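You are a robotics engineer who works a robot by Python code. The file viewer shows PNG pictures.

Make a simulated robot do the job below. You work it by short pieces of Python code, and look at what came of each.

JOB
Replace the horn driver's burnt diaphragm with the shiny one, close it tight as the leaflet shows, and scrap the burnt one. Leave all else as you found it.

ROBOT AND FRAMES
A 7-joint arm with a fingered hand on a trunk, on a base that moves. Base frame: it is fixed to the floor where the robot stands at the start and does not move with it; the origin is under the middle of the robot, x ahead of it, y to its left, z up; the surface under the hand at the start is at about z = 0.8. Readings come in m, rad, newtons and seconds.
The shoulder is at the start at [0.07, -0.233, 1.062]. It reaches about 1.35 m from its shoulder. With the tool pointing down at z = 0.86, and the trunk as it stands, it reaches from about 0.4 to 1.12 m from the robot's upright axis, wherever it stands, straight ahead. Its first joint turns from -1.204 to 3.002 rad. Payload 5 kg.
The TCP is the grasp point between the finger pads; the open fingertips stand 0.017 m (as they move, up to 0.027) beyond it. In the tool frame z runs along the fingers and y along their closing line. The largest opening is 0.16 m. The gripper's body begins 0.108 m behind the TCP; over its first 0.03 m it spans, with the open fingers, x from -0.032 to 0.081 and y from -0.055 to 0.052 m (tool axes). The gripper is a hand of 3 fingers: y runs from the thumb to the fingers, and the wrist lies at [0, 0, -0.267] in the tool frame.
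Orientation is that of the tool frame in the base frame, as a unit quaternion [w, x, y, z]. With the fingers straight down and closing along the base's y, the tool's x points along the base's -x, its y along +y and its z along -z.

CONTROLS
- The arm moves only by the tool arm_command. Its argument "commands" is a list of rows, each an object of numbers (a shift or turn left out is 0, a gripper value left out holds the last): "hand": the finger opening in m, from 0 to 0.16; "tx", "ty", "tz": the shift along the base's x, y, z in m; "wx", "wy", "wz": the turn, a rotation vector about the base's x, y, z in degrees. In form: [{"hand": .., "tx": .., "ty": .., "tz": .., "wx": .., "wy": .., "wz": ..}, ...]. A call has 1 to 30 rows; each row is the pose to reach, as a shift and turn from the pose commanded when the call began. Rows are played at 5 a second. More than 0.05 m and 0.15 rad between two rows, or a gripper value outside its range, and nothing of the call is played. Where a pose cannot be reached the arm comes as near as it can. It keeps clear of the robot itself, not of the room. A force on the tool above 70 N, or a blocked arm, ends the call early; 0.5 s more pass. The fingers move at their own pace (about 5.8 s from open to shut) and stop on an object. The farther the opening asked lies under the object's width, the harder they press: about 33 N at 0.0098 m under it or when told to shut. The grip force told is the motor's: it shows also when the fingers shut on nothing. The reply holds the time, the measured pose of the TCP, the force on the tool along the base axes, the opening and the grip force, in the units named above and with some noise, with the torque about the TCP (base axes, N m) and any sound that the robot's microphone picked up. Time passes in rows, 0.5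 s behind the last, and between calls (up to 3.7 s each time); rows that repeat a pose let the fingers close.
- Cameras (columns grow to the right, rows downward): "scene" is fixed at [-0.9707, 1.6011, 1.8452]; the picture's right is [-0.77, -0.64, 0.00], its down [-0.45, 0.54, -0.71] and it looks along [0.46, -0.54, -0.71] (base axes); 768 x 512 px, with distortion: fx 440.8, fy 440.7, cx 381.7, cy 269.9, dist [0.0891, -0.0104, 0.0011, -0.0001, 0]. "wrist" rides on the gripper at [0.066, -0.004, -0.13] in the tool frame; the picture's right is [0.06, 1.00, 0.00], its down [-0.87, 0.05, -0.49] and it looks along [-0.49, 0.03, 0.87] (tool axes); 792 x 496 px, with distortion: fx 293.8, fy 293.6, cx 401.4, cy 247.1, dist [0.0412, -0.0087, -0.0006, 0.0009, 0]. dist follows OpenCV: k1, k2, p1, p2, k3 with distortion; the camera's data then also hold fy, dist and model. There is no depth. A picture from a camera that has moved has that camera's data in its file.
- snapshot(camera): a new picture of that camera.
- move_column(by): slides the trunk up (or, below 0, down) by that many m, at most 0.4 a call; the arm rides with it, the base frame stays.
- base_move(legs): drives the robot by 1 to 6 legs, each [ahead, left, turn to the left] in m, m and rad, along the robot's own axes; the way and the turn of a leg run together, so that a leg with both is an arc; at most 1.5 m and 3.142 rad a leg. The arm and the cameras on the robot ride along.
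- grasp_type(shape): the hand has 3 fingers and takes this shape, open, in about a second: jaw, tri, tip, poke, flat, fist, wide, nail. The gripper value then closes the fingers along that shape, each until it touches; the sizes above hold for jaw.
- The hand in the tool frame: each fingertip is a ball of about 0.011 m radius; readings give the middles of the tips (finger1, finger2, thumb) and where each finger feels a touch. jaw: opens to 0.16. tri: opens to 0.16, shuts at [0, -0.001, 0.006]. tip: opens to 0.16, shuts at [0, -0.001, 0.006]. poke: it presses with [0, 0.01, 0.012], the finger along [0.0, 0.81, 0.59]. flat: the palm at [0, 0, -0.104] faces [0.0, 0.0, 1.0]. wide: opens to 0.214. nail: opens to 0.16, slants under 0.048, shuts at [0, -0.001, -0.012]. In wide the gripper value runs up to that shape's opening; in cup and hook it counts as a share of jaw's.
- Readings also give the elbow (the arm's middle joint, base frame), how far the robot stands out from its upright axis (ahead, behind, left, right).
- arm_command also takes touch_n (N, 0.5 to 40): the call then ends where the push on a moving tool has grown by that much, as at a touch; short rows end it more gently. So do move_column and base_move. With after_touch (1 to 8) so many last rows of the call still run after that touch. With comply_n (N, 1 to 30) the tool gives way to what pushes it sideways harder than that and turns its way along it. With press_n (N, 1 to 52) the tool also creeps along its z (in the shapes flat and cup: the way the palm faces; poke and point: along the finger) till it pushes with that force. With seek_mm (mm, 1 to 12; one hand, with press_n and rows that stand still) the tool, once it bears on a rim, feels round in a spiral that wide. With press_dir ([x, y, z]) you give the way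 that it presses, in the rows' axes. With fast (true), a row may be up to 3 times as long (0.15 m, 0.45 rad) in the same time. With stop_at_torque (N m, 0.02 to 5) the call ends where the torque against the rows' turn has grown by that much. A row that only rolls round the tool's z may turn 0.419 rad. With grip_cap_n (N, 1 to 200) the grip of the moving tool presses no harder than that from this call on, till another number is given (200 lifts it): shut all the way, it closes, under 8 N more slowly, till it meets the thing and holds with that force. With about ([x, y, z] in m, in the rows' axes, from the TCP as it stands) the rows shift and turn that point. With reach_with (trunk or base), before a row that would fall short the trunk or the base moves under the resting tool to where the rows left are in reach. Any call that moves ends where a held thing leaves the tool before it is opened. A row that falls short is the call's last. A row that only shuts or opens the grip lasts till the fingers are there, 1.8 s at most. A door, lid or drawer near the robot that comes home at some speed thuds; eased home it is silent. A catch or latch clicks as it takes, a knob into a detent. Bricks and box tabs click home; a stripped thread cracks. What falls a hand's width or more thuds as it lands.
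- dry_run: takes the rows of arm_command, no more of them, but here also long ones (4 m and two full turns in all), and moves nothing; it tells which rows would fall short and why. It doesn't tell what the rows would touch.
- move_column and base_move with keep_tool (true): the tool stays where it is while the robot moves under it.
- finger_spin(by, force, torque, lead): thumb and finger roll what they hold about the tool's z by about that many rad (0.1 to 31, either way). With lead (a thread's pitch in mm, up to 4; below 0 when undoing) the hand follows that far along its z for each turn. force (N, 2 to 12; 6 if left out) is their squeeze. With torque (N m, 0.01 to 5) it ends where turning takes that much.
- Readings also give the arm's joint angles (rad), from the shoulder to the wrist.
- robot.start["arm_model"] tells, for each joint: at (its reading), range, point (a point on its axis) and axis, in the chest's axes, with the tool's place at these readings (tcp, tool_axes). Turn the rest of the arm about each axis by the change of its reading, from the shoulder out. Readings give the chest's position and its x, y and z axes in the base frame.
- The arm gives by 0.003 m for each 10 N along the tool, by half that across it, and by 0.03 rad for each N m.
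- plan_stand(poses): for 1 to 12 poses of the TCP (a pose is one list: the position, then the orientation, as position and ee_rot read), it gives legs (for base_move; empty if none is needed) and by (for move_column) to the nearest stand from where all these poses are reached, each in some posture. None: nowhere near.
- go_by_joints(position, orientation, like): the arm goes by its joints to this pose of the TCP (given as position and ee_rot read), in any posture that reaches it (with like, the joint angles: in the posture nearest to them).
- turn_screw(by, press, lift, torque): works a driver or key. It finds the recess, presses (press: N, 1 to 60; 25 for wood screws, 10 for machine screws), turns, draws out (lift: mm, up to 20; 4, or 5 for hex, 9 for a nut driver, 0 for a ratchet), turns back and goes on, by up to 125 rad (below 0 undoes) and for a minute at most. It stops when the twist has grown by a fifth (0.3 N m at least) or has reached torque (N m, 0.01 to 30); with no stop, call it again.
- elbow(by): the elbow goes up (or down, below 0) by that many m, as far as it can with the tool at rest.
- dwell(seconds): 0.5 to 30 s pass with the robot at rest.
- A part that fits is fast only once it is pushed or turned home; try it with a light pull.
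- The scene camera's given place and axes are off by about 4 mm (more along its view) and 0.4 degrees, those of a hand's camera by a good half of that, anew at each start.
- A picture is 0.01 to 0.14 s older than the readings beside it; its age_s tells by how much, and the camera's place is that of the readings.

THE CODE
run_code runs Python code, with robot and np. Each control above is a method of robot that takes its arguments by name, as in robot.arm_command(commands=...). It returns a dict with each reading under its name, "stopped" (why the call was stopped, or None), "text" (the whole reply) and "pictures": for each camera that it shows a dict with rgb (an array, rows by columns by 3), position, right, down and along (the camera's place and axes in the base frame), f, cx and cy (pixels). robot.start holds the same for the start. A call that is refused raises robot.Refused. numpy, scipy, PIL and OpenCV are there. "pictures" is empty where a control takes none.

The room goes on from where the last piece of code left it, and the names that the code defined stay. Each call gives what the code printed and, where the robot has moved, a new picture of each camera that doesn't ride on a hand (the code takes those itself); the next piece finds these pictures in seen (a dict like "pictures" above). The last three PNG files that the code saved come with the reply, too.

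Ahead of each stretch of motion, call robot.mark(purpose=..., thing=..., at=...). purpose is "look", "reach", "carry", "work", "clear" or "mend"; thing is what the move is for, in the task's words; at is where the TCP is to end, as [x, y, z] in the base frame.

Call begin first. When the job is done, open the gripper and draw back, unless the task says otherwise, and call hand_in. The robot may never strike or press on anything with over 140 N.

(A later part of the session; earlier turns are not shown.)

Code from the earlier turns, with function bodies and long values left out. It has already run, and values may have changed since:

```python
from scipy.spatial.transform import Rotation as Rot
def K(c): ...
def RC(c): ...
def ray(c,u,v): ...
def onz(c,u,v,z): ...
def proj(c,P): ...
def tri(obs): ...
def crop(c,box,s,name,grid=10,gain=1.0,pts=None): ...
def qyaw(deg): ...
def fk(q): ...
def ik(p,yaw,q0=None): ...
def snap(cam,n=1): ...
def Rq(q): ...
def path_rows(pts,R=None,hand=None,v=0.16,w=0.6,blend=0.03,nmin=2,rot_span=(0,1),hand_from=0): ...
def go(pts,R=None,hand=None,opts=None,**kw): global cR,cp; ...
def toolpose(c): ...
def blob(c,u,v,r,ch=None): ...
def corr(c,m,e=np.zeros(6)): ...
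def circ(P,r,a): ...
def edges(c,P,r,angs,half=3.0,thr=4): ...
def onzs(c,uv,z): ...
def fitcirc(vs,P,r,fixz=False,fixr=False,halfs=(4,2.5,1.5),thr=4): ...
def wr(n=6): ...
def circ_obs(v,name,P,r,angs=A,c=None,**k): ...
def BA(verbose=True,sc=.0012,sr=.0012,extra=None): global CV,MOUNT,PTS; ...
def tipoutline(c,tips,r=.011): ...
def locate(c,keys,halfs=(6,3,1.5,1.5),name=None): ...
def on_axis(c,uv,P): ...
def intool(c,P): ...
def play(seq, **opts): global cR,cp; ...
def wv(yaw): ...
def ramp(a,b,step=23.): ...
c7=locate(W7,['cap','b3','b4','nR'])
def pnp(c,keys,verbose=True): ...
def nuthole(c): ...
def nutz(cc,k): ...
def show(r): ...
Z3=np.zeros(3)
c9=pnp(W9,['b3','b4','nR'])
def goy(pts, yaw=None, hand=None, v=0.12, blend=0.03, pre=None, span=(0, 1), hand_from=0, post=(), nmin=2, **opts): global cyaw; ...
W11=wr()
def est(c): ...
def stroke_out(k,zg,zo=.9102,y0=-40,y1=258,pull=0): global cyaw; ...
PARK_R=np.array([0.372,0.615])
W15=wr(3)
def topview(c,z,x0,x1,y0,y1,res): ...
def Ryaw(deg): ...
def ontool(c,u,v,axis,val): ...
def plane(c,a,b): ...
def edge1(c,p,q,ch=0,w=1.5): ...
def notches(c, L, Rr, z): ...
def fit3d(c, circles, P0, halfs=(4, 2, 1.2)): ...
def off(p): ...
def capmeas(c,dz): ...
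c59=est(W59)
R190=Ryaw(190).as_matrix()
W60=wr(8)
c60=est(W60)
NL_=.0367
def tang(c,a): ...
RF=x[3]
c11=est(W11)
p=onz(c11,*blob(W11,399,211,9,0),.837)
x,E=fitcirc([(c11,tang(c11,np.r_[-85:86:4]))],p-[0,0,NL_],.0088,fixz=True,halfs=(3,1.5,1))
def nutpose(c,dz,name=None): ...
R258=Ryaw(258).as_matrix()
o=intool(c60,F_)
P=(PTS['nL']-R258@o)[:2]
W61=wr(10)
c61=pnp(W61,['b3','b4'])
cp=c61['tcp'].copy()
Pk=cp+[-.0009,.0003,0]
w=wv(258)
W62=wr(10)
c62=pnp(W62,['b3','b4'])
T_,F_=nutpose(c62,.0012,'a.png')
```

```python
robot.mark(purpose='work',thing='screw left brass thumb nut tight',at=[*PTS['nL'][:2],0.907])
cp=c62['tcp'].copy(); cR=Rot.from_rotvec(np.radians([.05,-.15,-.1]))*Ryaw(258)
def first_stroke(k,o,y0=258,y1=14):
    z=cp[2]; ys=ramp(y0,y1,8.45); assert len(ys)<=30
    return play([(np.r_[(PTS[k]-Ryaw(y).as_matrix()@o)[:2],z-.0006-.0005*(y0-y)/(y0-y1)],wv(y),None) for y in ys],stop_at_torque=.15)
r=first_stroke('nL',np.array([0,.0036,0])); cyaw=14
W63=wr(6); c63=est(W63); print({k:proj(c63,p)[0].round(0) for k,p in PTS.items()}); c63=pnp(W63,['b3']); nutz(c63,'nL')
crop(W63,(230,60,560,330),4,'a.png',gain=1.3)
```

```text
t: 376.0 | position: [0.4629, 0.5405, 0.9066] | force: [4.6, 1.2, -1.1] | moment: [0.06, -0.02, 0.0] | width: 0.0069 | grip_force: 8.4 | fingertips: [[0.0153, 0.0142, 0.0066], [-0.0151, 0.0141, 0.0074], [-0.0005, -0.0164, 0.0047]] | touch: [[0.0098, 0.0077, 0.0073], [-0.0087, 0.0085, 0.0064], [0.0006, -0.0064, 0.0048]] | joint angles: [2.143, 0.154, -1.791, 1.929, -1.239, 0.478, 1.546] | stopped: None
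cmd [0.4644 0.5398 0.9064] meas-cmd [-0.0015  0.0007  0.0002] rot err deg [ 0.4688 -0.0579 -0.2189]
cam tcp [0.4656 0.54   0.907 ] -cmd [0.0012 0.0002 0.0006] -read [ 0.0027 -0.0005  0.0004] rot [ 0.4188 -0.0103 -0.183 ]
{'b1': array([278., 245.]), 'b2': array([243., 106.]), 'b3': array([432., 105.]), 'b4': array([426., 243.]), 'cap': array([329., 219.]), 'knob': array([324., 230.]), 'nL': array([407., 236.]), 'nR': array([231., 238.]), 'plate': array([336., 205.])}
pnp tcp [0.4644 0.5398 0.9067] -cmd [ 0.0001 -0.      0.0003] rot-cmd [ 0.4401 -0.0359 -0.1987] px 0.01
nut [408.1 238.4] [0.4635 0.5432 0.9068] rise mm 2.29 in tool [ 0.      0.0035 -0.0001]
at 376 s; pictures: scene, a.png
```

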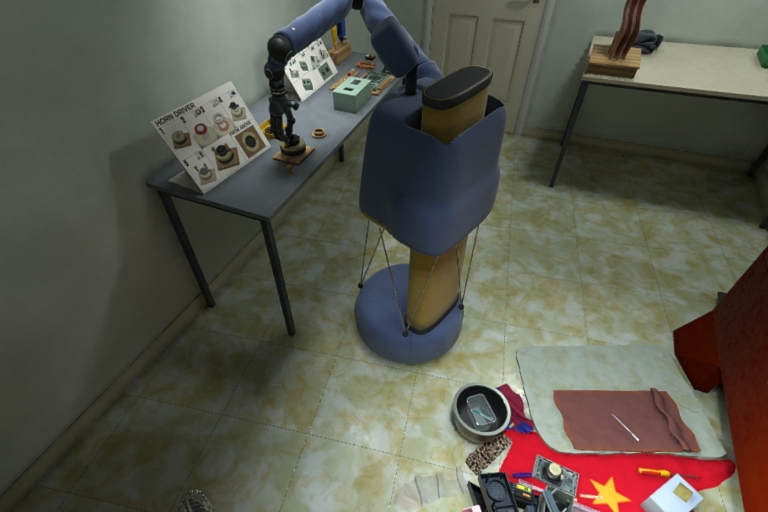

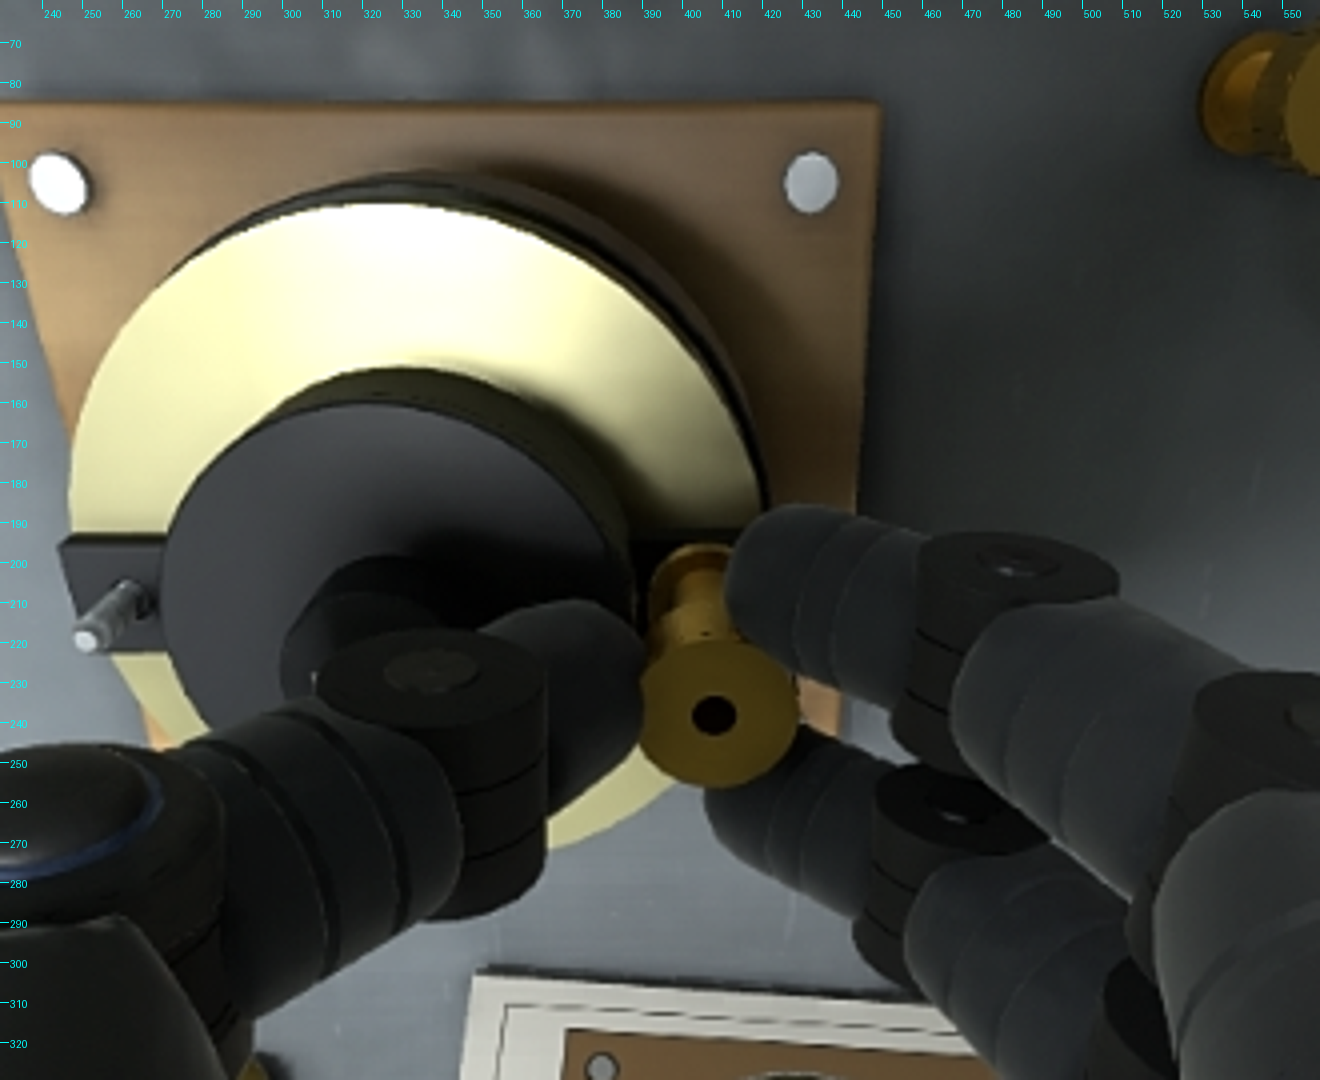

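```python
cR=Rot.from_rotvec(np.radians([.3,0,-.1]))*cR
def back_in(k,zg,y1=258,zo=.9102,oy=0.0):
    global cyaw
    P=np.r_[(PTS[k]-oy*Ryaw(y1).as_matrix()[:,1])[:2],zg]; Q=np.r_[PTS[k][:2],max(zg,zo)]
    r=play([(np.r_[(cp[:2]+Q[:2])/2,cp[2]],Z3,0.024),(np.r_[Q[:2],cp[2]+.001],wv(cyaw),None),(Q,wv(cyaw+4),None)]+[(Q,wv(y),None) for y in ramp(cyaw+4,y1-4)]+[(P,wv(y1),None)]); cyaw=y1
def yaw_of(r):
    R=Rq(r['ee_rot']).as_matrix(); y=np.degrees(np.arctan2(-R[1,0],-R[0,0])); g=107.6-np.degrees(r['joint angles'][6]+.1)
    return y+360*np.round((g-y)/360)
def stroke_in(k,y0=-40,tq=.15,cap=10,step=23.):
    global cyaw,cR
    P=cp.copy(); Q=P-[0,0,.0005]
    r=play([(P,Z3,0.0),(Q,wv(cyaw-3),None)]+[(Q,wv(y),None) for y in ramp(cyaw-3,y0,step)],grip_cap_n=cap,stop_at_torque=tq); cyaw=y0
    if r['stopped']: cyaw=yaw_of(r); cR=Ryaw(cyaw); print('yaw',cyaw)
    return r
for i in range(5):
    back_in('nL',.9085-.0004*i); r=stroke_in('nL')
    Wn=wr(3); cn=pnp(Wn,['b3']) if not r['stopped'] else est(Wn); nutz(cn,'nL')
    if r['stopped']: break
print(i)
crop(Wn,(230,60,560,330),4,'a.png',gain=1.3,pts=proj(cn,list(PTS.values())))
```

```text
t: 379.7 | position: [0.4619, 0.5433, 0.9077] | force: [-0.3, 0.1, 0.1] | moment: [0.03, 0.01, -0.01] | width: 0.0253 | grip_force: 0.1 | fingertips: [[0.015, 0.0229, 0.0066], [-0.0151, 0.0225, 0.0062], [0.0005, -0.0237, 0.0049]] | joint angles: [2.524, -0.021, -2.241, 1.962, -0.599, 0.658, -2.532] | stopped: None
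cmd [0.4635 0.5433 0.9085] meas-cmd [-0.0016 -0.     -0.0008] rot err deg [-0.2163  0.2672  0.3934]
t: 384.5 | position: [0.4618, 0.5423, 0.9075] | force: [-0.2, -1.2, 0.2] | moment: [0.01, -0.03, 0.0] | width: 0.0103 | grip_force: 6.8 | fingertips: [[0.0151, 0.0101, 0.0063], [-0.015, 0.0105, 0.0062], [-0.0006, -0.0195, 0.004]] | touch: [[0.0092, 0.0037, 0.0059], [-0.0084, 0.0052, 0.0061], [-0.0003, -0.0096, 0.004]] | joint angles: [2.149, 0.141, -1.789, 1.918, -1.244, 0.489, 2.484] | stopped: None
cmd [0.4635 0.5433 0.908 ] meas-cmd [-0.0017 -0.001  -0.0005] rot err deg [-0.0392 -0.1077  0.1219]
cam tcp [0.4637 0.5432 0.9075] -cmd [ 0.0002 -0.0002 -0.0005] -read [ 0.0019  0.0009 -0.    ] rot [0.0044 0.0508 0.1357]
pnp tcp [0.4631 0.5432 0.9074] -cmd [-0.0004 -0.0001 -0.0006] rot-cmd [-0.0131 -0.0322  0.1261] px 0.01
nut [401.2 237.5] [0.4633 0.5431 0.9064] rise mm 1.84 in tool [-0.0002  0.0001  0.001 ]
t: 389.5 | position: [0.4608, 0.5437, 0.9084] | force: [0.4, 0.3, 0.0] | moment: [0.01, -0.02, 0.04] | width: 0.0249 | grip_force: 0.0 | fingertips: [[0.0154, 0.0225, 0.0061], [-0.0151, 0.0228, 0.0063], [-0.0002, -0.0237, 0.0043]] | joint angles: [2.553, -0.045, -2.279, 1.965, -0.536, 0.668, -2.512] | stopped: None
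cmd [0.4635 0.5433 0.9081] meas-cmd [-0.0027  0.0004  0.0003] rot err deg [-0.2164  0.2672  0.5546]
t: 394.3 | position: [0.462, 0.5426, 0.9079] | force: [0.1, -2.6, 0.2] | moment: [-0.01, -0.01, 0.05] | width: 0.0088 | grip_force: 10.4 | fingertips: [[0.0147, 0.0096, 0.0058], [-0.0147, 0.0107, 0.0057], [0.0, -0.0206, 0.0051]] | touch: [[0.0079, 0.0048, 0.0059], [-0.0092, 0.0053, 0.0058], [0.0022, -0.0093, 0.005]] | joint angles: [2.162, 0.136, -1.81, 1.92, -1.222, 0.497, 2.492] | stopped: None
cmd [0.4635 0.5433 0.9076] meas-cmd [-0.0015 -0.0007  0.0003] rot err deg [-0.0685  0.1469 -0.1327]
cam tcp [0.4636 0.5428 0.9067] -cmd [ 0.0001 -0.0006 -0.0009] -read [ 0.0016  0.0002 -0.0012] rot [-0.138   0.0796 -0.087 ]
pnp tcp [0.4634 0.5429 0.9073] -cmd [-0.0001 -0.0005 -0.0003] rot-cmd [-0.1015  0.1081 -0.1111] px 0.01
nut [401.2 236.4] [0.4632 0.543  0.9058] rise mm 1.28 in tool [0.0002 0.     0.0014]
t: 399.2 | position: [0.4626, 0.5433, 0.907] | force: [0.2, 0.1, -0.6] | moment: [0.03, -0.03, -0.01] | width: 0.024 | grip_force: 0.0 | fingertips: [[0.0149, 0.0225, 0.006], [-0.015, 0.0224, 0.0056], [-0.0002, -0.0233, 0.0055]] | joint angles: [2.571, -0.061, -2.306, 1.967, -0.49, 0.67, -2.498] | stopped: None
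cmd [0.4635 0.5433 0.9077] meas-cmd [-0.0009 -0.     -0.0007] rot err deg [-0.0552  0.2503  0.5546]
t: 404.0 | position: [0.4626, 0.5438, 0.9069] | force: [0.5, -2.6, 0.1] | moment: [0.01, -0.04, 0.01] | width: 0.0091 | grip_force: 9.5 | fingertips: [[0.0143, 0.0113, 0.0062], [-0.0153, 0.0099, 0.006], [-0.0001, -0.0188, 0.0034]] | touch: [[0.0094, 0.0058, 0.006], [-0.0093, 0.0047, 0.0065], [-0.0006, -0.0101, 0.0044]] | joint angles: [2.15, 0.141, -1.796, 1.92, -1.237, 0.487, 2.491] | stopped: None
cmd [0.4635 0.5433 0.9072] meas-cmd [-0.0009  0.0005 -0.0003] rot err deg [0.2545 0.0293 0.0142]
cam tcp [0.4633 0.5432 0.9074] -cmd [-0.0001 -0.0001  0.0002] -read [ 0.0007 -0.0006  0.0005] rot [ 0.1295  0.2014 -0.0376]
pnp tcp [0.4632 0.5431 0.9072] -cmd [-0.0003 -0.0003  0.    ] rot-cmd [ 0.188   0.1141 -0.0093] px 0.01
nut [401.5 236.9] [0.4633 0.5432 0.9058] rise mm 1.28 in tool [-0.0001  0.0002  0.0014]
t: 409.0 | position: [0.4609, 0.5424, 0.907] | force: [0.0, -0.2, 0.3] | moment: [-0.01, -0.04, -0.01] | width: 0.0234 | grip_force: 0.1 | fingertips: [[0.0147, 0.0223, 0.0065], [-0.0143, 0.022, 0.0065], [-0.0004, -0.0235, 0.0059]] | joint angles: [2.55, -0.04, -2.278, 1.965, -0.536, 0.663, -2.508] | stopped: None
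cmd [0.4635 0.5433 0.9073] meas-cmd [-0.0026 -0.0009 -0.0003] rot err deg [-0.0552  0.2501  0.071 ]
t: 413.8 | position: [0.4616, 0.5441, 0.9062] | force: [-0.4, -2.7, 0.6] | moment: [-0.02, 0.04, 0.06] | width: 0.0081 | grip_force: 10.2 | fingertips: [[0.0149, 0.0104, 0.0066], [-0.0148, 0.012, 0.0062], [-0.0002, -0.0185, 0.0048]] | touch: [[0.0081, 0.005, 0.0057], [-0.0091, 0.0065, 0.0055], [0.0016, -0.01, 0.0055]] | joint angles: [2.169, 0.136, -1.815, 1.922, -1.216, 0.499, 2.492] | stopped: None
cmd [0.4635 0.5433 0.9068] meas-cmd [-0.0019  0.0008 -0.0006] rot err deg [ 0.     -0.      0.0142]
cam tcp [0.4624 0.5417 0.9073] -cmd [-0.0011 -0.0017  0.0005] -read [ 0.0008 -0.0024  0.0011] rot [-0.1989  0.0939  0.0761]
pnp tcp [0.4631 0.5428 0.9067] -cmd [-0.0004 -0.0006 -0.0001] rot-cmd [-0.1004  0.0375  0.0454] px 0.02
nut [401.8 236.5] [0.4633 0.5431 0.905 ] rise mm 0.47 in tool [0.     0.0004 0.0017]
t: 418.8 | position: [0.4614, 0.5444, 0.907] | force: [0.4, -0.2, -0.1] | moment: [-0.02, -0.02, 0.0] | width: 0.0237 | grip_force: 0.0 | fingertips: [[0.015, 0.0229, 0.0069], [-0.0144, 0.0231, 0.0068], [-0.0003, -0.0236, 0.0051]] | joint angles: [2.538, -0.035, -2.262, 1.963, -0.564, 0.661, -2.515] | stopped: None
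cmd [0.4635 0.5433 0.9069] meas-cmd [-0.0021  0.0011  0.0001] rot err deg [-0.1443  0.1782  0.1432]
t: 423.6 | position: [0.4596, 0.5412, 0.9052] | force: [-1.8, -1.9, 0.6] | moment: [0.06, -0.08, 0.11] | width: 0.0063 | grip_force: 9.3 | fingertips: [[0.0148, 0.0018, 0.0029], [-0.0145, 0.0139, 0.0079], [-0.0002, -0.0173, 0.004]] | touch: [[0.0067, 0.0044, 0.0019], [-0.0097, 0.0094, 0.0078], [-0.0002, -0.0084, 0.0036]] | joint angles: [2.142, 0.147, -1.782, 1.925, -1.253, 0.485, 1.99] | stopped in row 15: the torque grew by the amount asked; the commanded pose is now the measured one | stopped: stopped in row 15: the torque grew by the amount asked; the commanded pose is now the measured one
cmd [0.4635 0.5433 0.9064] meas-cmd [-0.0039 -0.0021 -0.0012] rot err deg [-0.0692  0.1484 28.6358]
yaw -11.364282244998725
cam tcp [0.4607 0.5417 0.9066] -cmd [-0.0028 -0.0017  0.0002] -read [0.0011 0.0005 0.0014] rot [-0.0677  0.2771 -0.0032]
nut [404.7 241.1] [0.4634 0.5428 0.9034] rise mm -1.19 in tool [-0.003   0.002   0.0025]
4
at 424 s; pictures: scene, a.png
```

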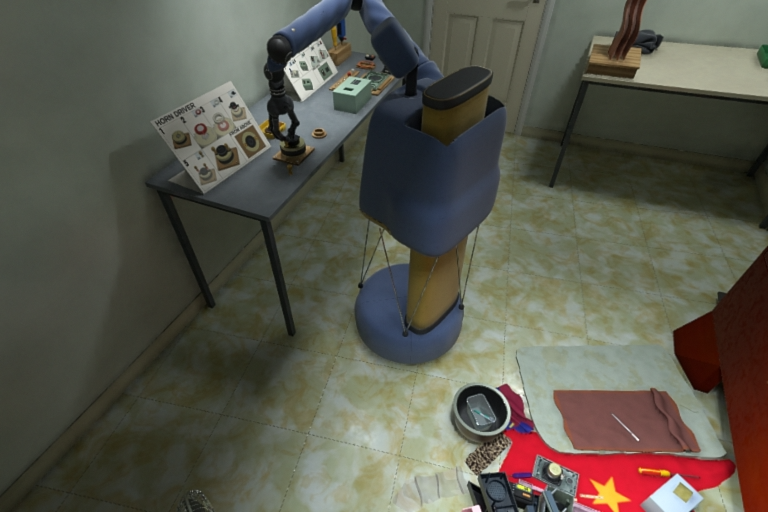

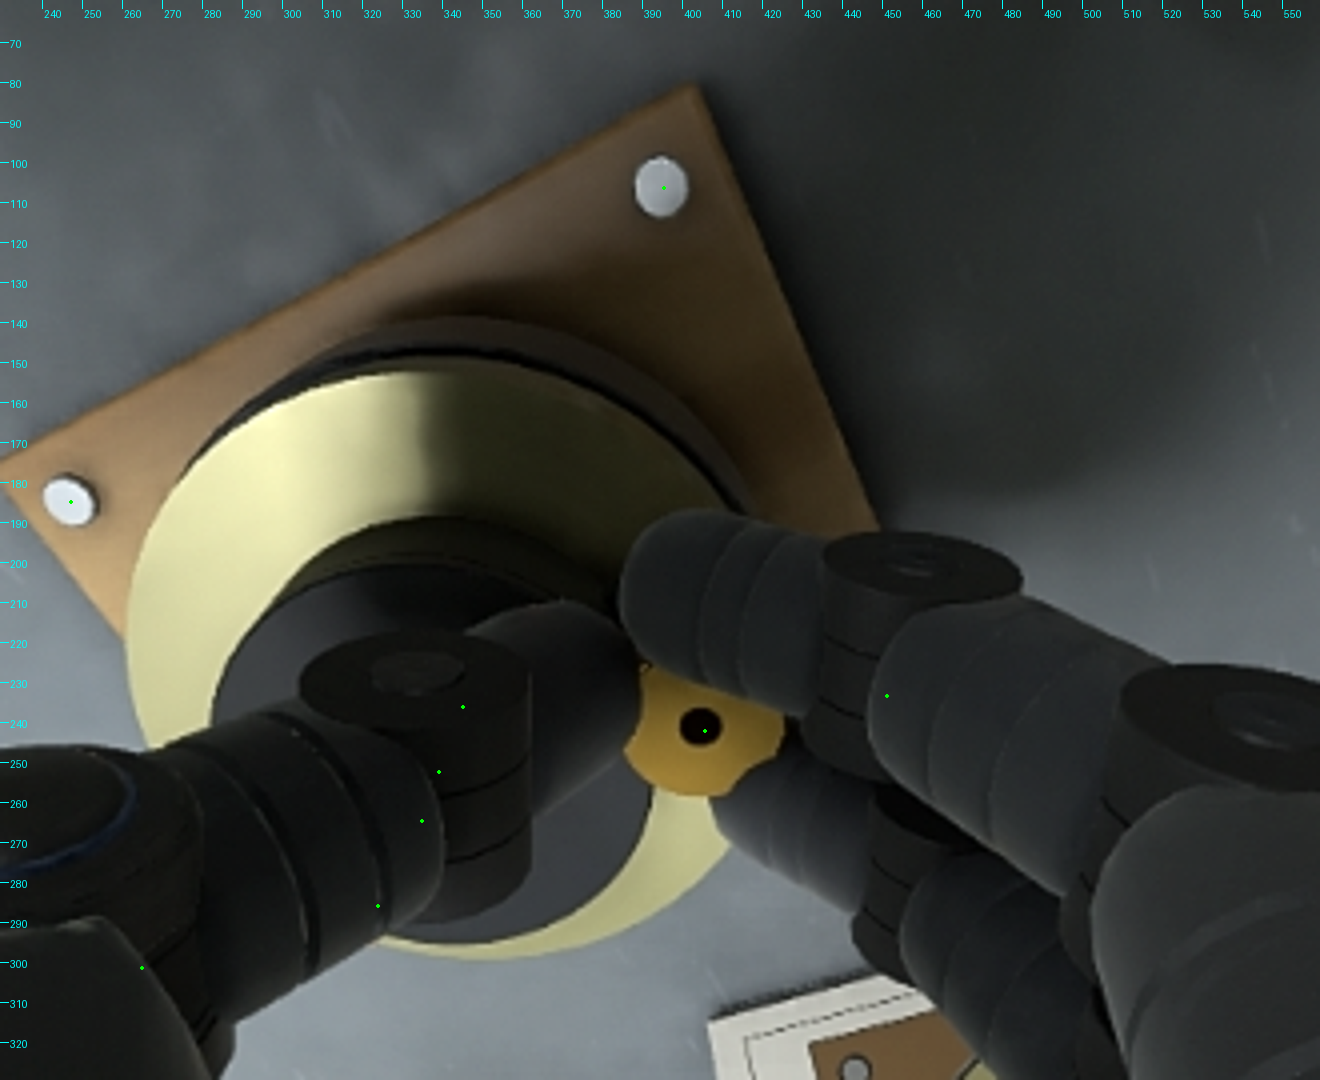

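```python
Wn=wr(10); cn=pnp(Wn,['b2','b3']); nutz(cn,'nL')
cp=cn['tcp'].copy(); cR=Rot.from_matrix(cn['R'])
def regrip(k,y1,zg):
    global cyaw
    Q=np.r_[PTS[k][:2],.9102]; P=np.r_[(PTS[k]-.002*Ryaw(y1).as_matrix()[:,1])[:2],zg]
    s=np.sign(y1-cyaw)
    play([(cp.copy(),Z3,0.024),(np.r_[Q[:2],cp[2]+.002],wv(cyaw),None),(Q,wv(cyaw+4*s),None)]+[(Q,wv(y),None) for y in ramp(cyaw+4*s,y1-8*s)]+[((P+Q)/2,wv(y1-2*s),None),(P,wv(y1),None)]); cyaw=y1
def snug(dy=-50,tq=.3,cap=22):
    global cyaw,cR
    P=cp.copy()
    r=play([(P,Z3,0.0)]*2,grip_cap_n=cap)
    r=play([(P,wv(y),None) for y in ramp(cyaw,cyaw+dy,3.)],stop_at_torque=tq); cyaw+=dy
    if r['stopped']: cyaw=yaw_of(r); cR=Ryaw(cyaw); print('yaw',cyaw)
    return r
regrip('nL',108,.9045)
r=snug()
W64=wr(10); c64=pnp(W64,['b2']); nutz(c64,'nL')
crop(W64,(230,0,560,330),4,'a.png',gain=1.3,pts=proj(c64,list(PTS.values())))
```

```text
cam tcp [0.4607 0.5417 0.9066] -cmd [-0.0028 -0.0017  0.0002] -read [0.0011 0.0005 0.0014] rot [-0.0677  0.2771 -0.0032]
pnp tcp [0.4603 0.542  0.906 ] -cmd [-0.0032 -0.0014 -0.0004] rot-cmd [-0.0797  0.2005 -0.0458] px 0.07
nut [404.7 241.1] [0.4635 0.5434 0.9037] rise mm -0.89 in tool [-0.0028  0.002   0.0023]
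t: 427.0 | position: [0.4643, 0.5441, 0.9045] | force: [-1.2, 0.6, -0.4] | moment: [0.06, -0.02, 0.02] | width: 0.0238 | grip_force: 0.1 | fingertips: [[0.0159, 0.0234, 0.0065], [-0.0154, 0.0231, 0.006], [-0.0004, -0.0241, 0.0048]] | joint angles: [2.325, 0.091, -2.009, 1.943, -0.951, 0.569, -0.03] | stopped: None
cmd [0.4654 0.544  0.9045] meas-cmd [-0.0011  0.0001  0.    ] rot err deg [0.3203 0.0507 0.4848]
t: 428.7 | position: [0.4645, 0.5444, 0.9042] | force: [2.3, 2.0, 0.4] | mean force: [0.57, 0.44, 0.24] | moment: [0.0, 0.04, 0.07] | width: 0.0078 | grip_force: 21.6 | fingertips: [[0.0149, 0.0129, 0.0061], [-0.0143, 0.0131, 0.0057], [0.0004, -0.0159, 0.006]] | touch: [[0.0082, 0.0083, 0.0063], [-0.0068, 0.0089, 0.0064], [0.0013, -0.0079, 0.004]] | joint angles: [2.325, 0.091, -2.009, 1.943, -0.951, 0.569, -0.028] | stopped: None
cmd [0.4654 0.544  0.9045] meas-cmd [-0.0009  0.0004 -0.0003] rot err deg [ 0.4128 -0.0167  0.3918]
t: 434.9 | position: [0.4647, 0.5397, 0.9033] | force: [2.3, -3.1, 1.4] | moment: [0.03, 0.0, 0.3] | width: 0.0078 | grip_force: 22.3 | fingertips: [[0.0156, 0.0073, 0.0054], [-0.0147, 0.0151, 0.0065], [0.0001, -0.0158, 0.0043]] | touch: [[0.0081, 0.006, 0.0042], [-0.0108, 0.0087, 0.0058], [0.0006, -0.0065, 0.0033]] | joint angles: [2.265, 0.113, -1.937, 1.936, -1.063, 0.545, 0.698] | stopped in row 17: the torque grew by the amount asked; the commanded pose is now the measured one | stopped: stopped in row 17: the torque grew by the amount asked; the commanded pose is now the measured one
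cmd [0.4654 0.544  0.9045] meas-cmd [-0.0007 -0.0043 -0.0012] rot err deg [-0.1559  0.0447  6.8369]
yaw 64.83685115733422
cam tcp [0.4659 0.5395 0.9032] -cmd [ 0.0005 -0.0044 -0.0013] -read [ 0.0012 -0.0002 -0.0001] rot [-0.2737 -0.076   0.0464]
Traceback (most recent call last):
  File "code78", line 18, in <module>
    W64=wr(10); c64=pnp(W64,['b2']); nutz(c64,'nL')
                    ~~~^^^^^^^^^^^^
  File "code19", line 8, in pnp
    for _ in range(2): q=blob(c,*q,int(rad+5),2 if k[0]=='b' else 0)
                         ~~~~^^^^^^^^^^^^^^^^^^^^^^^^^^^^^^^^^^^^^^^
  File "code9", line 7, in blob
    p=cv2.resize(p,None,fx=s,fy=s,interpolation=cv2.INTER_CUBIC); n=p.shape[0]
cv2.error: OpenCV(4.12.0) /io/opencv/modules/imgproc/src/resize.cpp:4208: error: (-215:Assertion failed) !ssize.empty() in function 'resize'
at 435 s; pictures: scene
```

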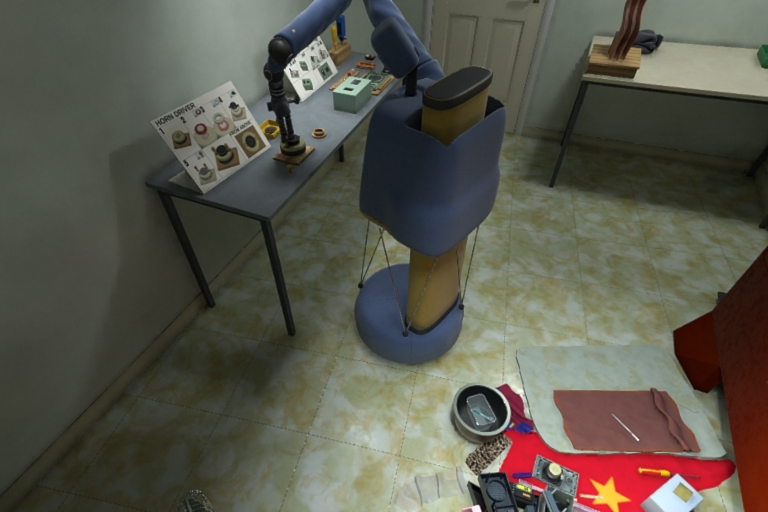

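```python
c64=est(W64); print({k:proj(c64,p)[0].round(0) for k,p in PTS.items()}); nutz(c64,'nL')
crop(W64,(230,0,560,330),3,'b.png',gain=1.3,pts=proj(c64,list(PTS.values())))
cp=c64['tcp'].copy(); cR=Rot.from_matrix(c64['R'])
c15=est(W15); NR=onz(c15,*blob(W15,*proj(c15,[*PARK_R,.837])[0],10,0),.837); print(NR)
robot.mark(purpose='clear',thing='left brass thumb nut',at=[*PTS['nL'][:2],0.93])
r=goy([[*PTS['nL'][:2],.912],[*PTS['nL'][:2],.932]],pre=[.028,.028],v=.08)
W65=wr(8)
robot.mark(purpose='reach',thing='right brass thumb nut',at=[*NR[:2],0.839])
r=goy([[.42,.58,.938],[*NR[:2],.92],[*NR[:2],.862]],yaw=190,v=.1)
W66=wr(6); c66=est(W66)
p=onz(c66,*blob(W66,*proj(c66,NR)[0],10,0),.837); print(p,intool(c66,p))
crop(W66,(300,130,520,300),5,'a.png',gain=1.5)
```

```text
{'b1': array([243., 116.]), 'b2': array([358., -16.]), 'b3': array([478., 162.]), 'b4': array([370., 244.]), 'cap': array([352., 164.]), 'knob': array([348., 172.]), 'nL': array([407., 244.]), 'nR': array([262.,  87.]), 'plate': array([357., 155.])}
nut [406.7 242.4] [0.4637 0.5433 0.9026] rise mm -1.93 in tool [-0.0026  0.003   0.0006]
[0.3719 0.6147 0.837 ]
t: 437.1 | position: [0.4631, 0.5432, 0.9335] | force: [0.7, -0.3, 0.3] | moment: [-0.04, -0.02, 0.02] | width: 0.0285 | grip_force: 0.0 | fingertips: [[0.0156, 0.024, 0.0058], [-0.0146, 0.0245, 0.0065], [-0.0003, -0.0259, 0.0053]] | joint angles: [2.293, 0.117, -1.911, 1.918, -1.086, 0.586, 0.695] | stopped: None
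cmd [0.4635 0.5433 0.932 ] meas-cmd [-0.0004 -0.0001  0.0015] rot err deg [-0.132  -0.2196 -0.5711]
cam tcp [0.463  0.5451 0.934 ] -cmd [-0.0005  0.0018  0.002 ] -read [-0.0001  0.0019  0.0005] rot [-0.2006 -0.1345 -0.4356]
t: 441.1 | position: [0.37, 0.6163, 0.862] | force: [-0.1, -0.4, 0.1] | moment: [0.02, -0.02, 0.02] | width: 0.0285 | grip_force: 0.0 | fingertips: [[0.0156, 0.024, 0.0058], [-0.0146, 0.0245, 0.0065], [-0.0003, -0.0259, 0.0053]] | joint angles: [2.407, -0.086, -2.026, 2.025, -0.731, 0.531, -1.164] | stopped: None
cmd [0.3719 0.6147 0.862 ] meas-cmd [-0.0019  0.0016  0.    ] rot err deg [ 0.1141  0.01   -0.5964]
cam tcp [0.372  0.6168 0.8626] -cmd [0.0001 0.0021 0.0006] -read [0.002  0.0005 0.0006] rot [ 0.2412 -0.062  -0.5733]
[0.3712 0.6146 0.837 ] [-0.0002  0.002   0.0253]
at 441 s; pictures: scene, b.png, a.png
```

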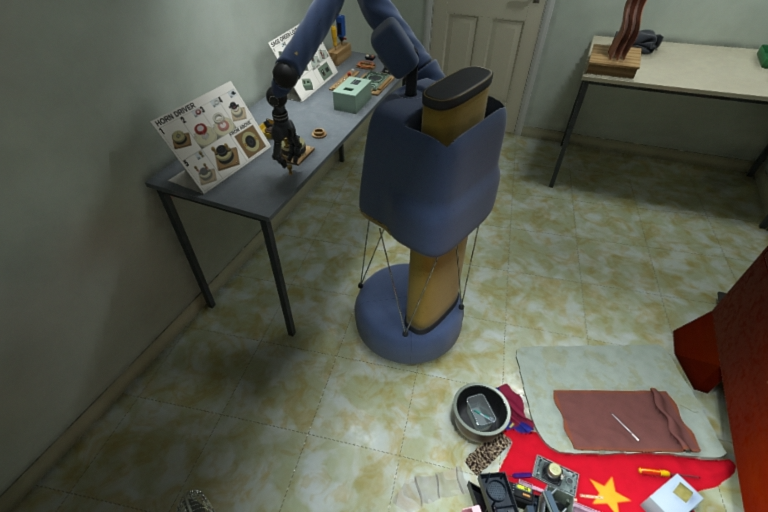

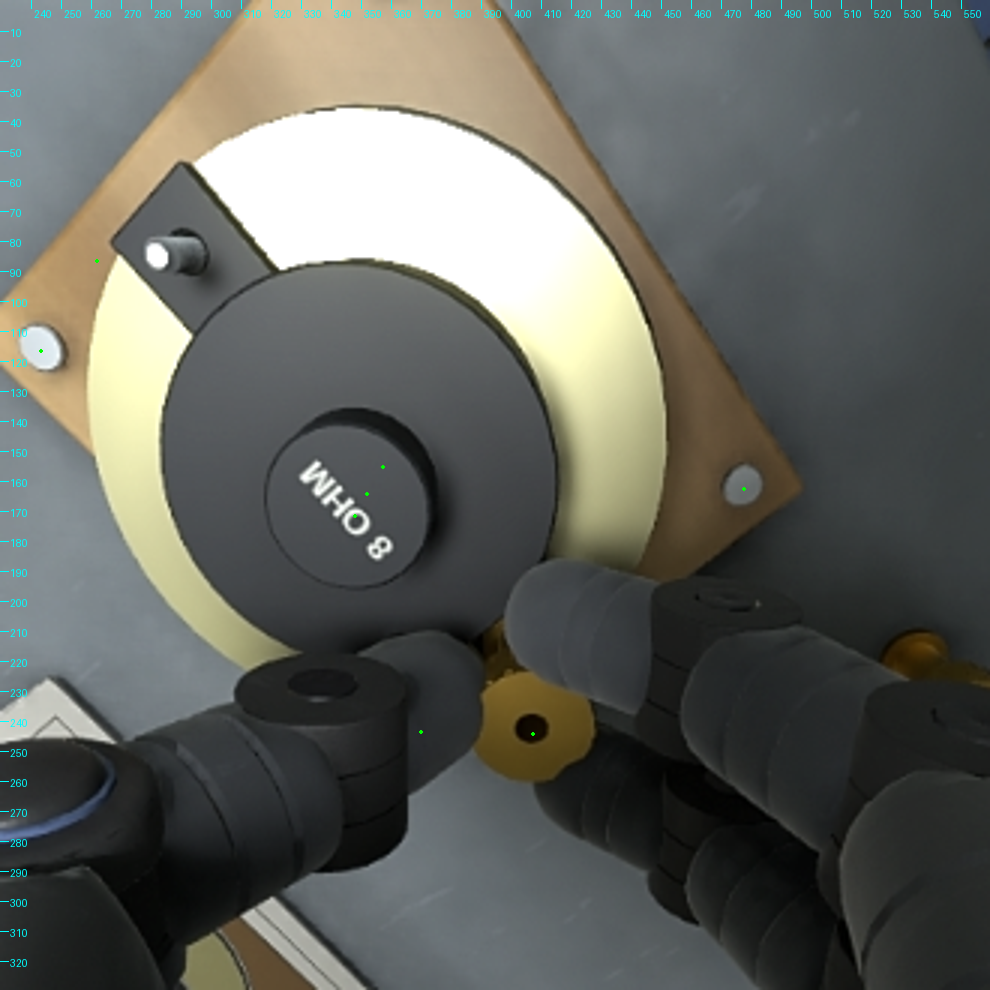

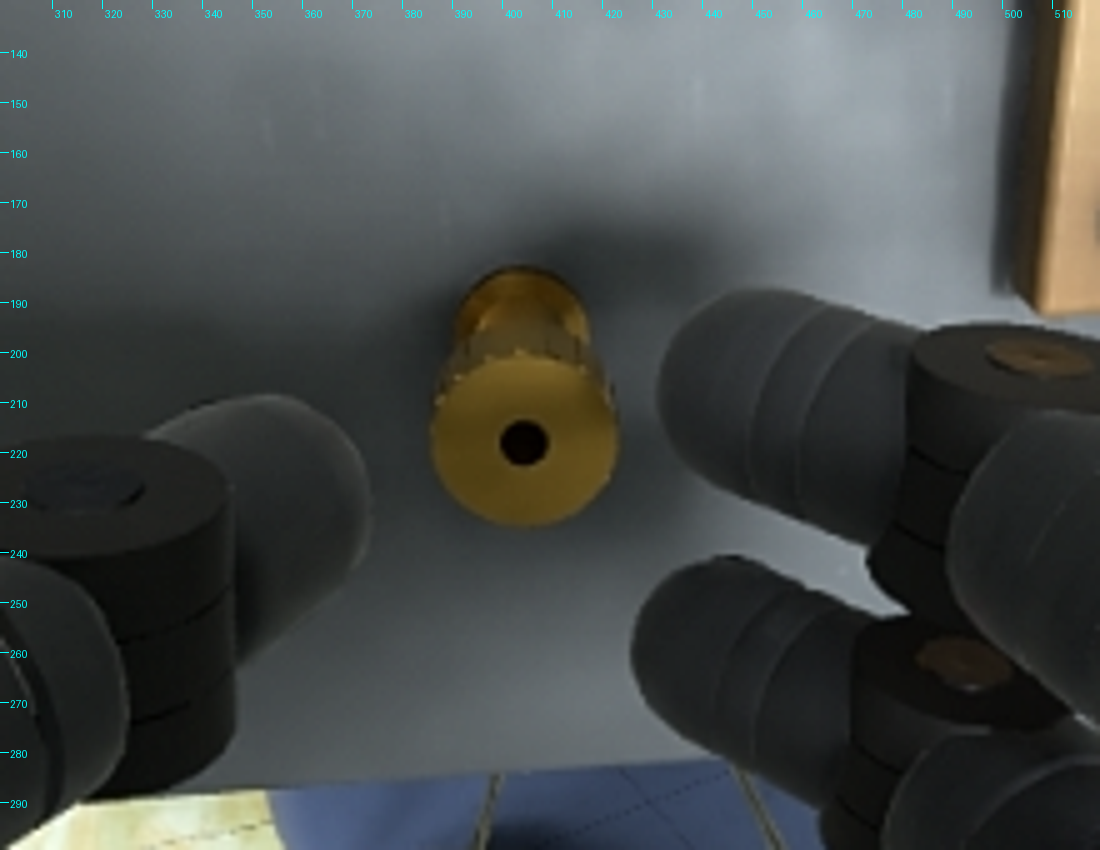

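```python
nutz(pnp(W64,['b1','b3']),'nL'); c65=pnp(W65,['b1','b3']); print((on_axis(c65,blob(W65,*proj(c65,PTS['nL'])[0],9,0),PTS['nL'])-PTS['nL'])*1000)
cp=c66['tcp'].copy(); cR=Rot.from_matrix(c66['R'])
P=np.r_[p[:2],.8392]-.0033*R190[:,1]
r=goy([P],hand=.024,v=.06,post=(0.0,0.0),grip_cap_n=8)
W67=wr(8); c67=est(W67); T_,F_=nutpose(c67,.001)
assert r['grip_force']>4 and np.linalg.norm((T_-F_)[:2])<.0025
robot.mark(purpose='carry',thing='right brass thumb nut onto its stud',at=[*PTS['nR'][:2],0.908])
o=intool(c67,F_)-[.00065,0,0]; o[2]=0
P=(PTS['nR']-R258@o)[:2]
r=goy([[*cp[:2],.96],[*P,.96],[*P,.927]],yaw=258,v=.13,blend=.03,span=(.2,.95))
W68=wr(10); c68=pnp(W68,['b1','b3'])
T_,F_=nutpose(c68,.001,'a.png'); print('top-stud',(T_-PTS['nR'])*1000,'foot-stud',(F_-PTS['nR']-.00065*R258[:,0])*1000)
```

```text
pnp tcp [0.4653 0.5402 0.9036] -cmd [-0.     -0.0037 -0.0009] rot-cmd [-0.2091 -0.0166 -0.0037] px 0.04
nut [406.7 242.4] [0.4635 0.5433 0.9041] rise mm -0.46 in tool [-0.002   0.0029 -0.0005]
pnp tcp [0.4636 0.5446 0.9329] -cmd [0.0001 0.0013 0.0009] rot-cmd [-0.1536 -0.176  -0.5405] px 0.06
[-0.1995  0.0822 -0.3474]
t: 443.5 | position: [0.3707, 0.6166, 0.8391] | force: [0.3, -0.2, -1.2] | mean force: [0.11, -0.36, 0.32] | moment: [0.0, -0.01, -0.02] | width: 0.009 | grip_force: 5.4 | fingertips: [[0.0149, 0.0145, 0.0054], [-0.0147, 0.0139, 0.0061], [0.0005, -0.0161, 0.0056]] | touch: [[0.0087, 0.0091, 0.0059], [-0.0092, 0.0072, 0.005], [0.0002, -0.0061, 0.0043]] | joint angles: [2.386, -0.105, -2.049, 2.03, -0.712, 0.496, -1.164] | stopped: None
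cmd [0.3706 0.6179 0.8392] meas-cmd [ 0.0001 -0.0013 -0.0001] rot err deg [ 0.1042  0.1242 -0.0158]
cam tcp [0.3736 0.6171 0.8399] -cmd [ 0.003  -0.0008  0.0007] -read [0.0029 0.0005 0.0008] rot [ 0.1756  0.0852 -0.0382]
circle [373.48 614.29 801.77   8.71] n [36] med 0.1
hole [407.9 236.3] top in tool [0.6415 3.3434 1.    ] foot in tool [ 0.9145  2.8748 37.7011]
t: 447.8 | position: [0.4875, 0.4579, 0.9262] | force: [-0.3, 0.2, -2.1] | moment: [-0.03, 0.01, 0.01] | width: 0.0085 | grip_force: 7.9 | fingertips: [[0.0149, 0.0145, 0.0054], [-0.0143, 0.0122, 0.0059], [0.0005, -0.0161, 0.0056]] | touch: [[0.0092, 0.0076, 0.0062], [-0.0089, 0.0072, 0.0054], [-0.0006, -0.0061, 0.0049]] | joint angles: [2.524, 0.126, -2.271, 2.002, -0.7, 0.656, -2.677] | stopped: None
cmd [0.4873 0.4596 0.927 ] meas-cmd [ 0.0002 -0.0017 -0.0008] rot err deg [-0.1442  0.1781  0.071 ]
cam tcp [0.4898 0.4582 0.9282] -cmd [ 0.0025 -0.0014  0.0012] -read [0.0023 0.0003 0.002 ] rot [ 0.0109  0.111  -0.0304]
pnp tcp [0.4885 0.4587 0.9272] -cmd [ 0.0012 -0.0009  0.0002] rot-cmd [-0.0628  0.1408 -0.035 ] px 0.07
circle [490.66 458.75 889.46   8.71] n [27] med 0.086
hole [408.2 236.2] top in tool [0.7472 3.5245 1.    ] foot in tool [ 0.5259  2.1757 37.7034]
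top-stud [ 1.9807 -0.5759 21.7096] foot-stud [  0.3901  -1.1871 -14.9904]
at 448 s; pictures: scene, a.png
```

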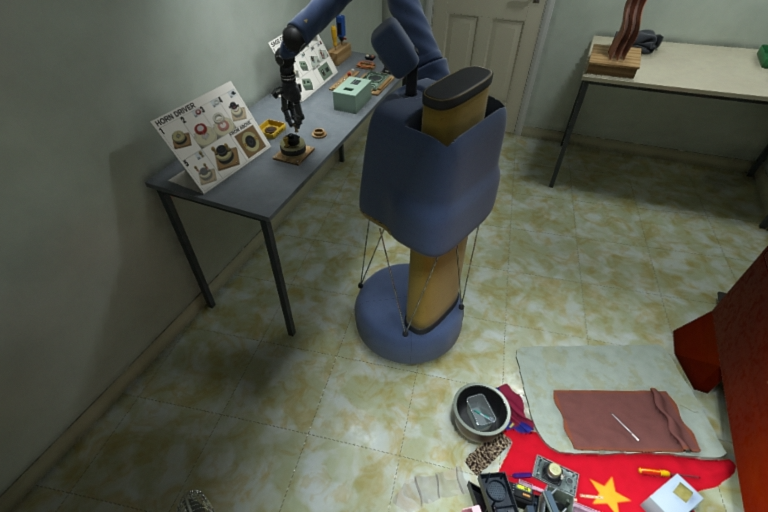

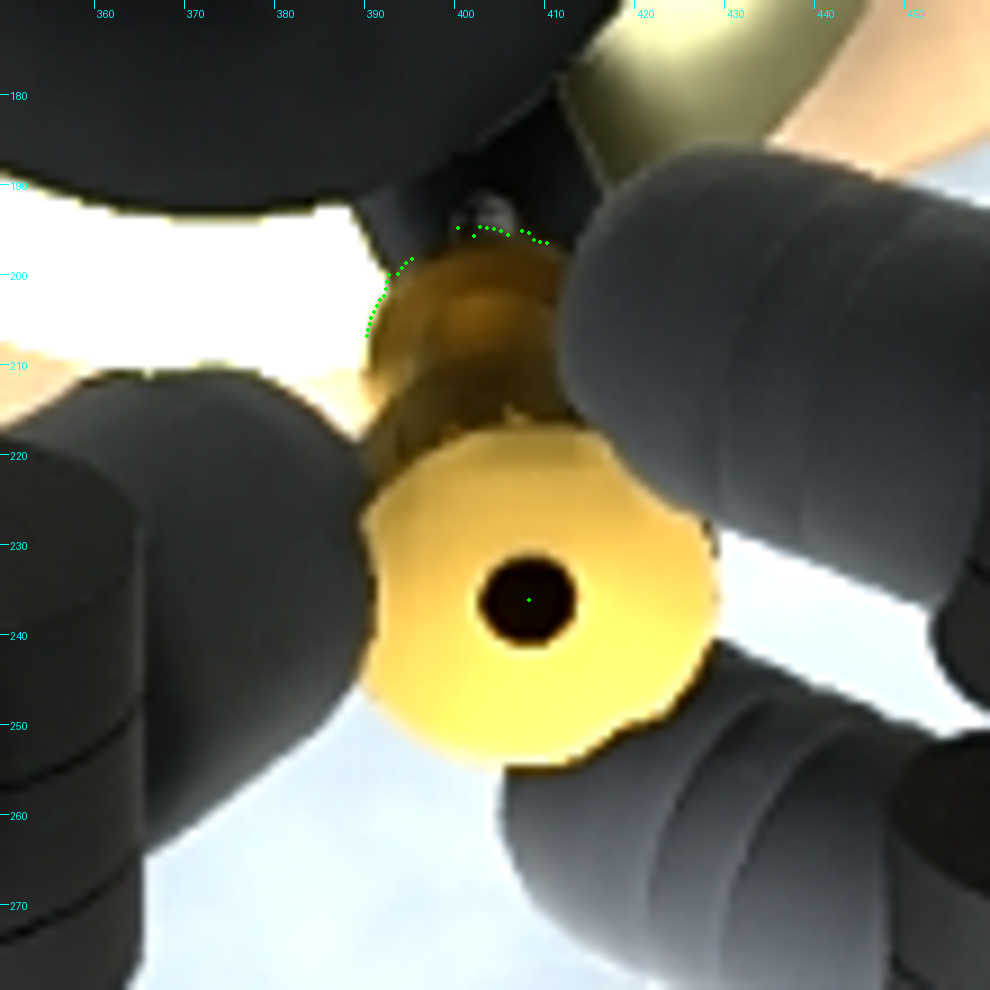

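```python
cp=c68['tcp'].copy()
Pk=cp+[-.0004,.0013,0]
r=play([(Pk-[0,0,d*.001]+np.array([-.0012,-.0002,0])*np.clip((d-7.5)/4,0,1),Z3,None) for d in (1,3,4.7,5.9,7.1,8.3,9.7,11.2,12.7,14.2,15.5,16.5,17.4,18.2,19,19.8,20.5)],touch_n=3)
W69=wr(10); c69=pnp(W69,['b1','b3'])
T_,F_=nutpose(c69,.0018,'a.png'); print('top-stud',(T_-PTS['nR'])*1000,'foot-stud',(F_-PTS['nR']-.00065*R258[:,0])*1000); p=nutz(c69,'nR')
```

```text
t: 451.4 | position: [0.4855, 0.4597, 0.9086] | force: [1.2, -3.0, -1.6] | moment: [0.0, -0.03, -0.04] | width: 0.0081 | grip_force: 7.7 | fingertips: [[0.0155, 0.0145, 0.0058], [-0.0155, 0.0135, 0.0061], [0.0005, -0.0161, 0.0056]] | touch: [[0.0082, 0.0075, 0.0065], [-0.0094, 0.0076, 0.0061], [0.0002, -0.006, 0.0043]] | joint angles: [2.499, 0.119, -2.272, 2.014, -0.698, 0.621, -2.665] | stopped in row 16: the force on the tool changed by as much as was asked; the commanded pose now lies on the row's line, as far along as the tool got | stopped: stopped in row 16: the force on the tool changed by as much as was asked; the commanded pose now lies on the row's line, as far along as the tool got
cmd [0.4869 0.4598 0.9067] meas-cmd [-0.0014 -0.0001  0.0019] rot err deg [-0.1443  0.1782 -0.018 ]
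cam tcp [0.4856 0.4591 0.9083] -cmd [-0.0014 -0.0008  0.0016] -read [ 0.0001 -0.0006 -0.0003] rot [-0.0316  0.1387 -0.1139]
pnp tcp [0.4865 0.4603 0.9089] -cmd [-0.0004  0.0005  0.0023] rot-cmd [-0.0826  0.1412 -0.1353] px 0.08
circle [491.53 458.88 870.44   8.71] n [21] med 0.255
hole [408.4 237. ] top in tool [-0.138   3.7111  1.8   ] foot in tool [-0.2936  5.2873 38.4971]
top-stud [-0.0206  0.1092  2.6845] foot-stud [  1.262   -1.0629 -34.0155]
nut [408.4 237. ] [0.4901 0.4593 0.9069] rise mm 2.48 in tool [-0.0002  0.0037  0.002 ]
at 451 s; pictures: scene, a.png
```

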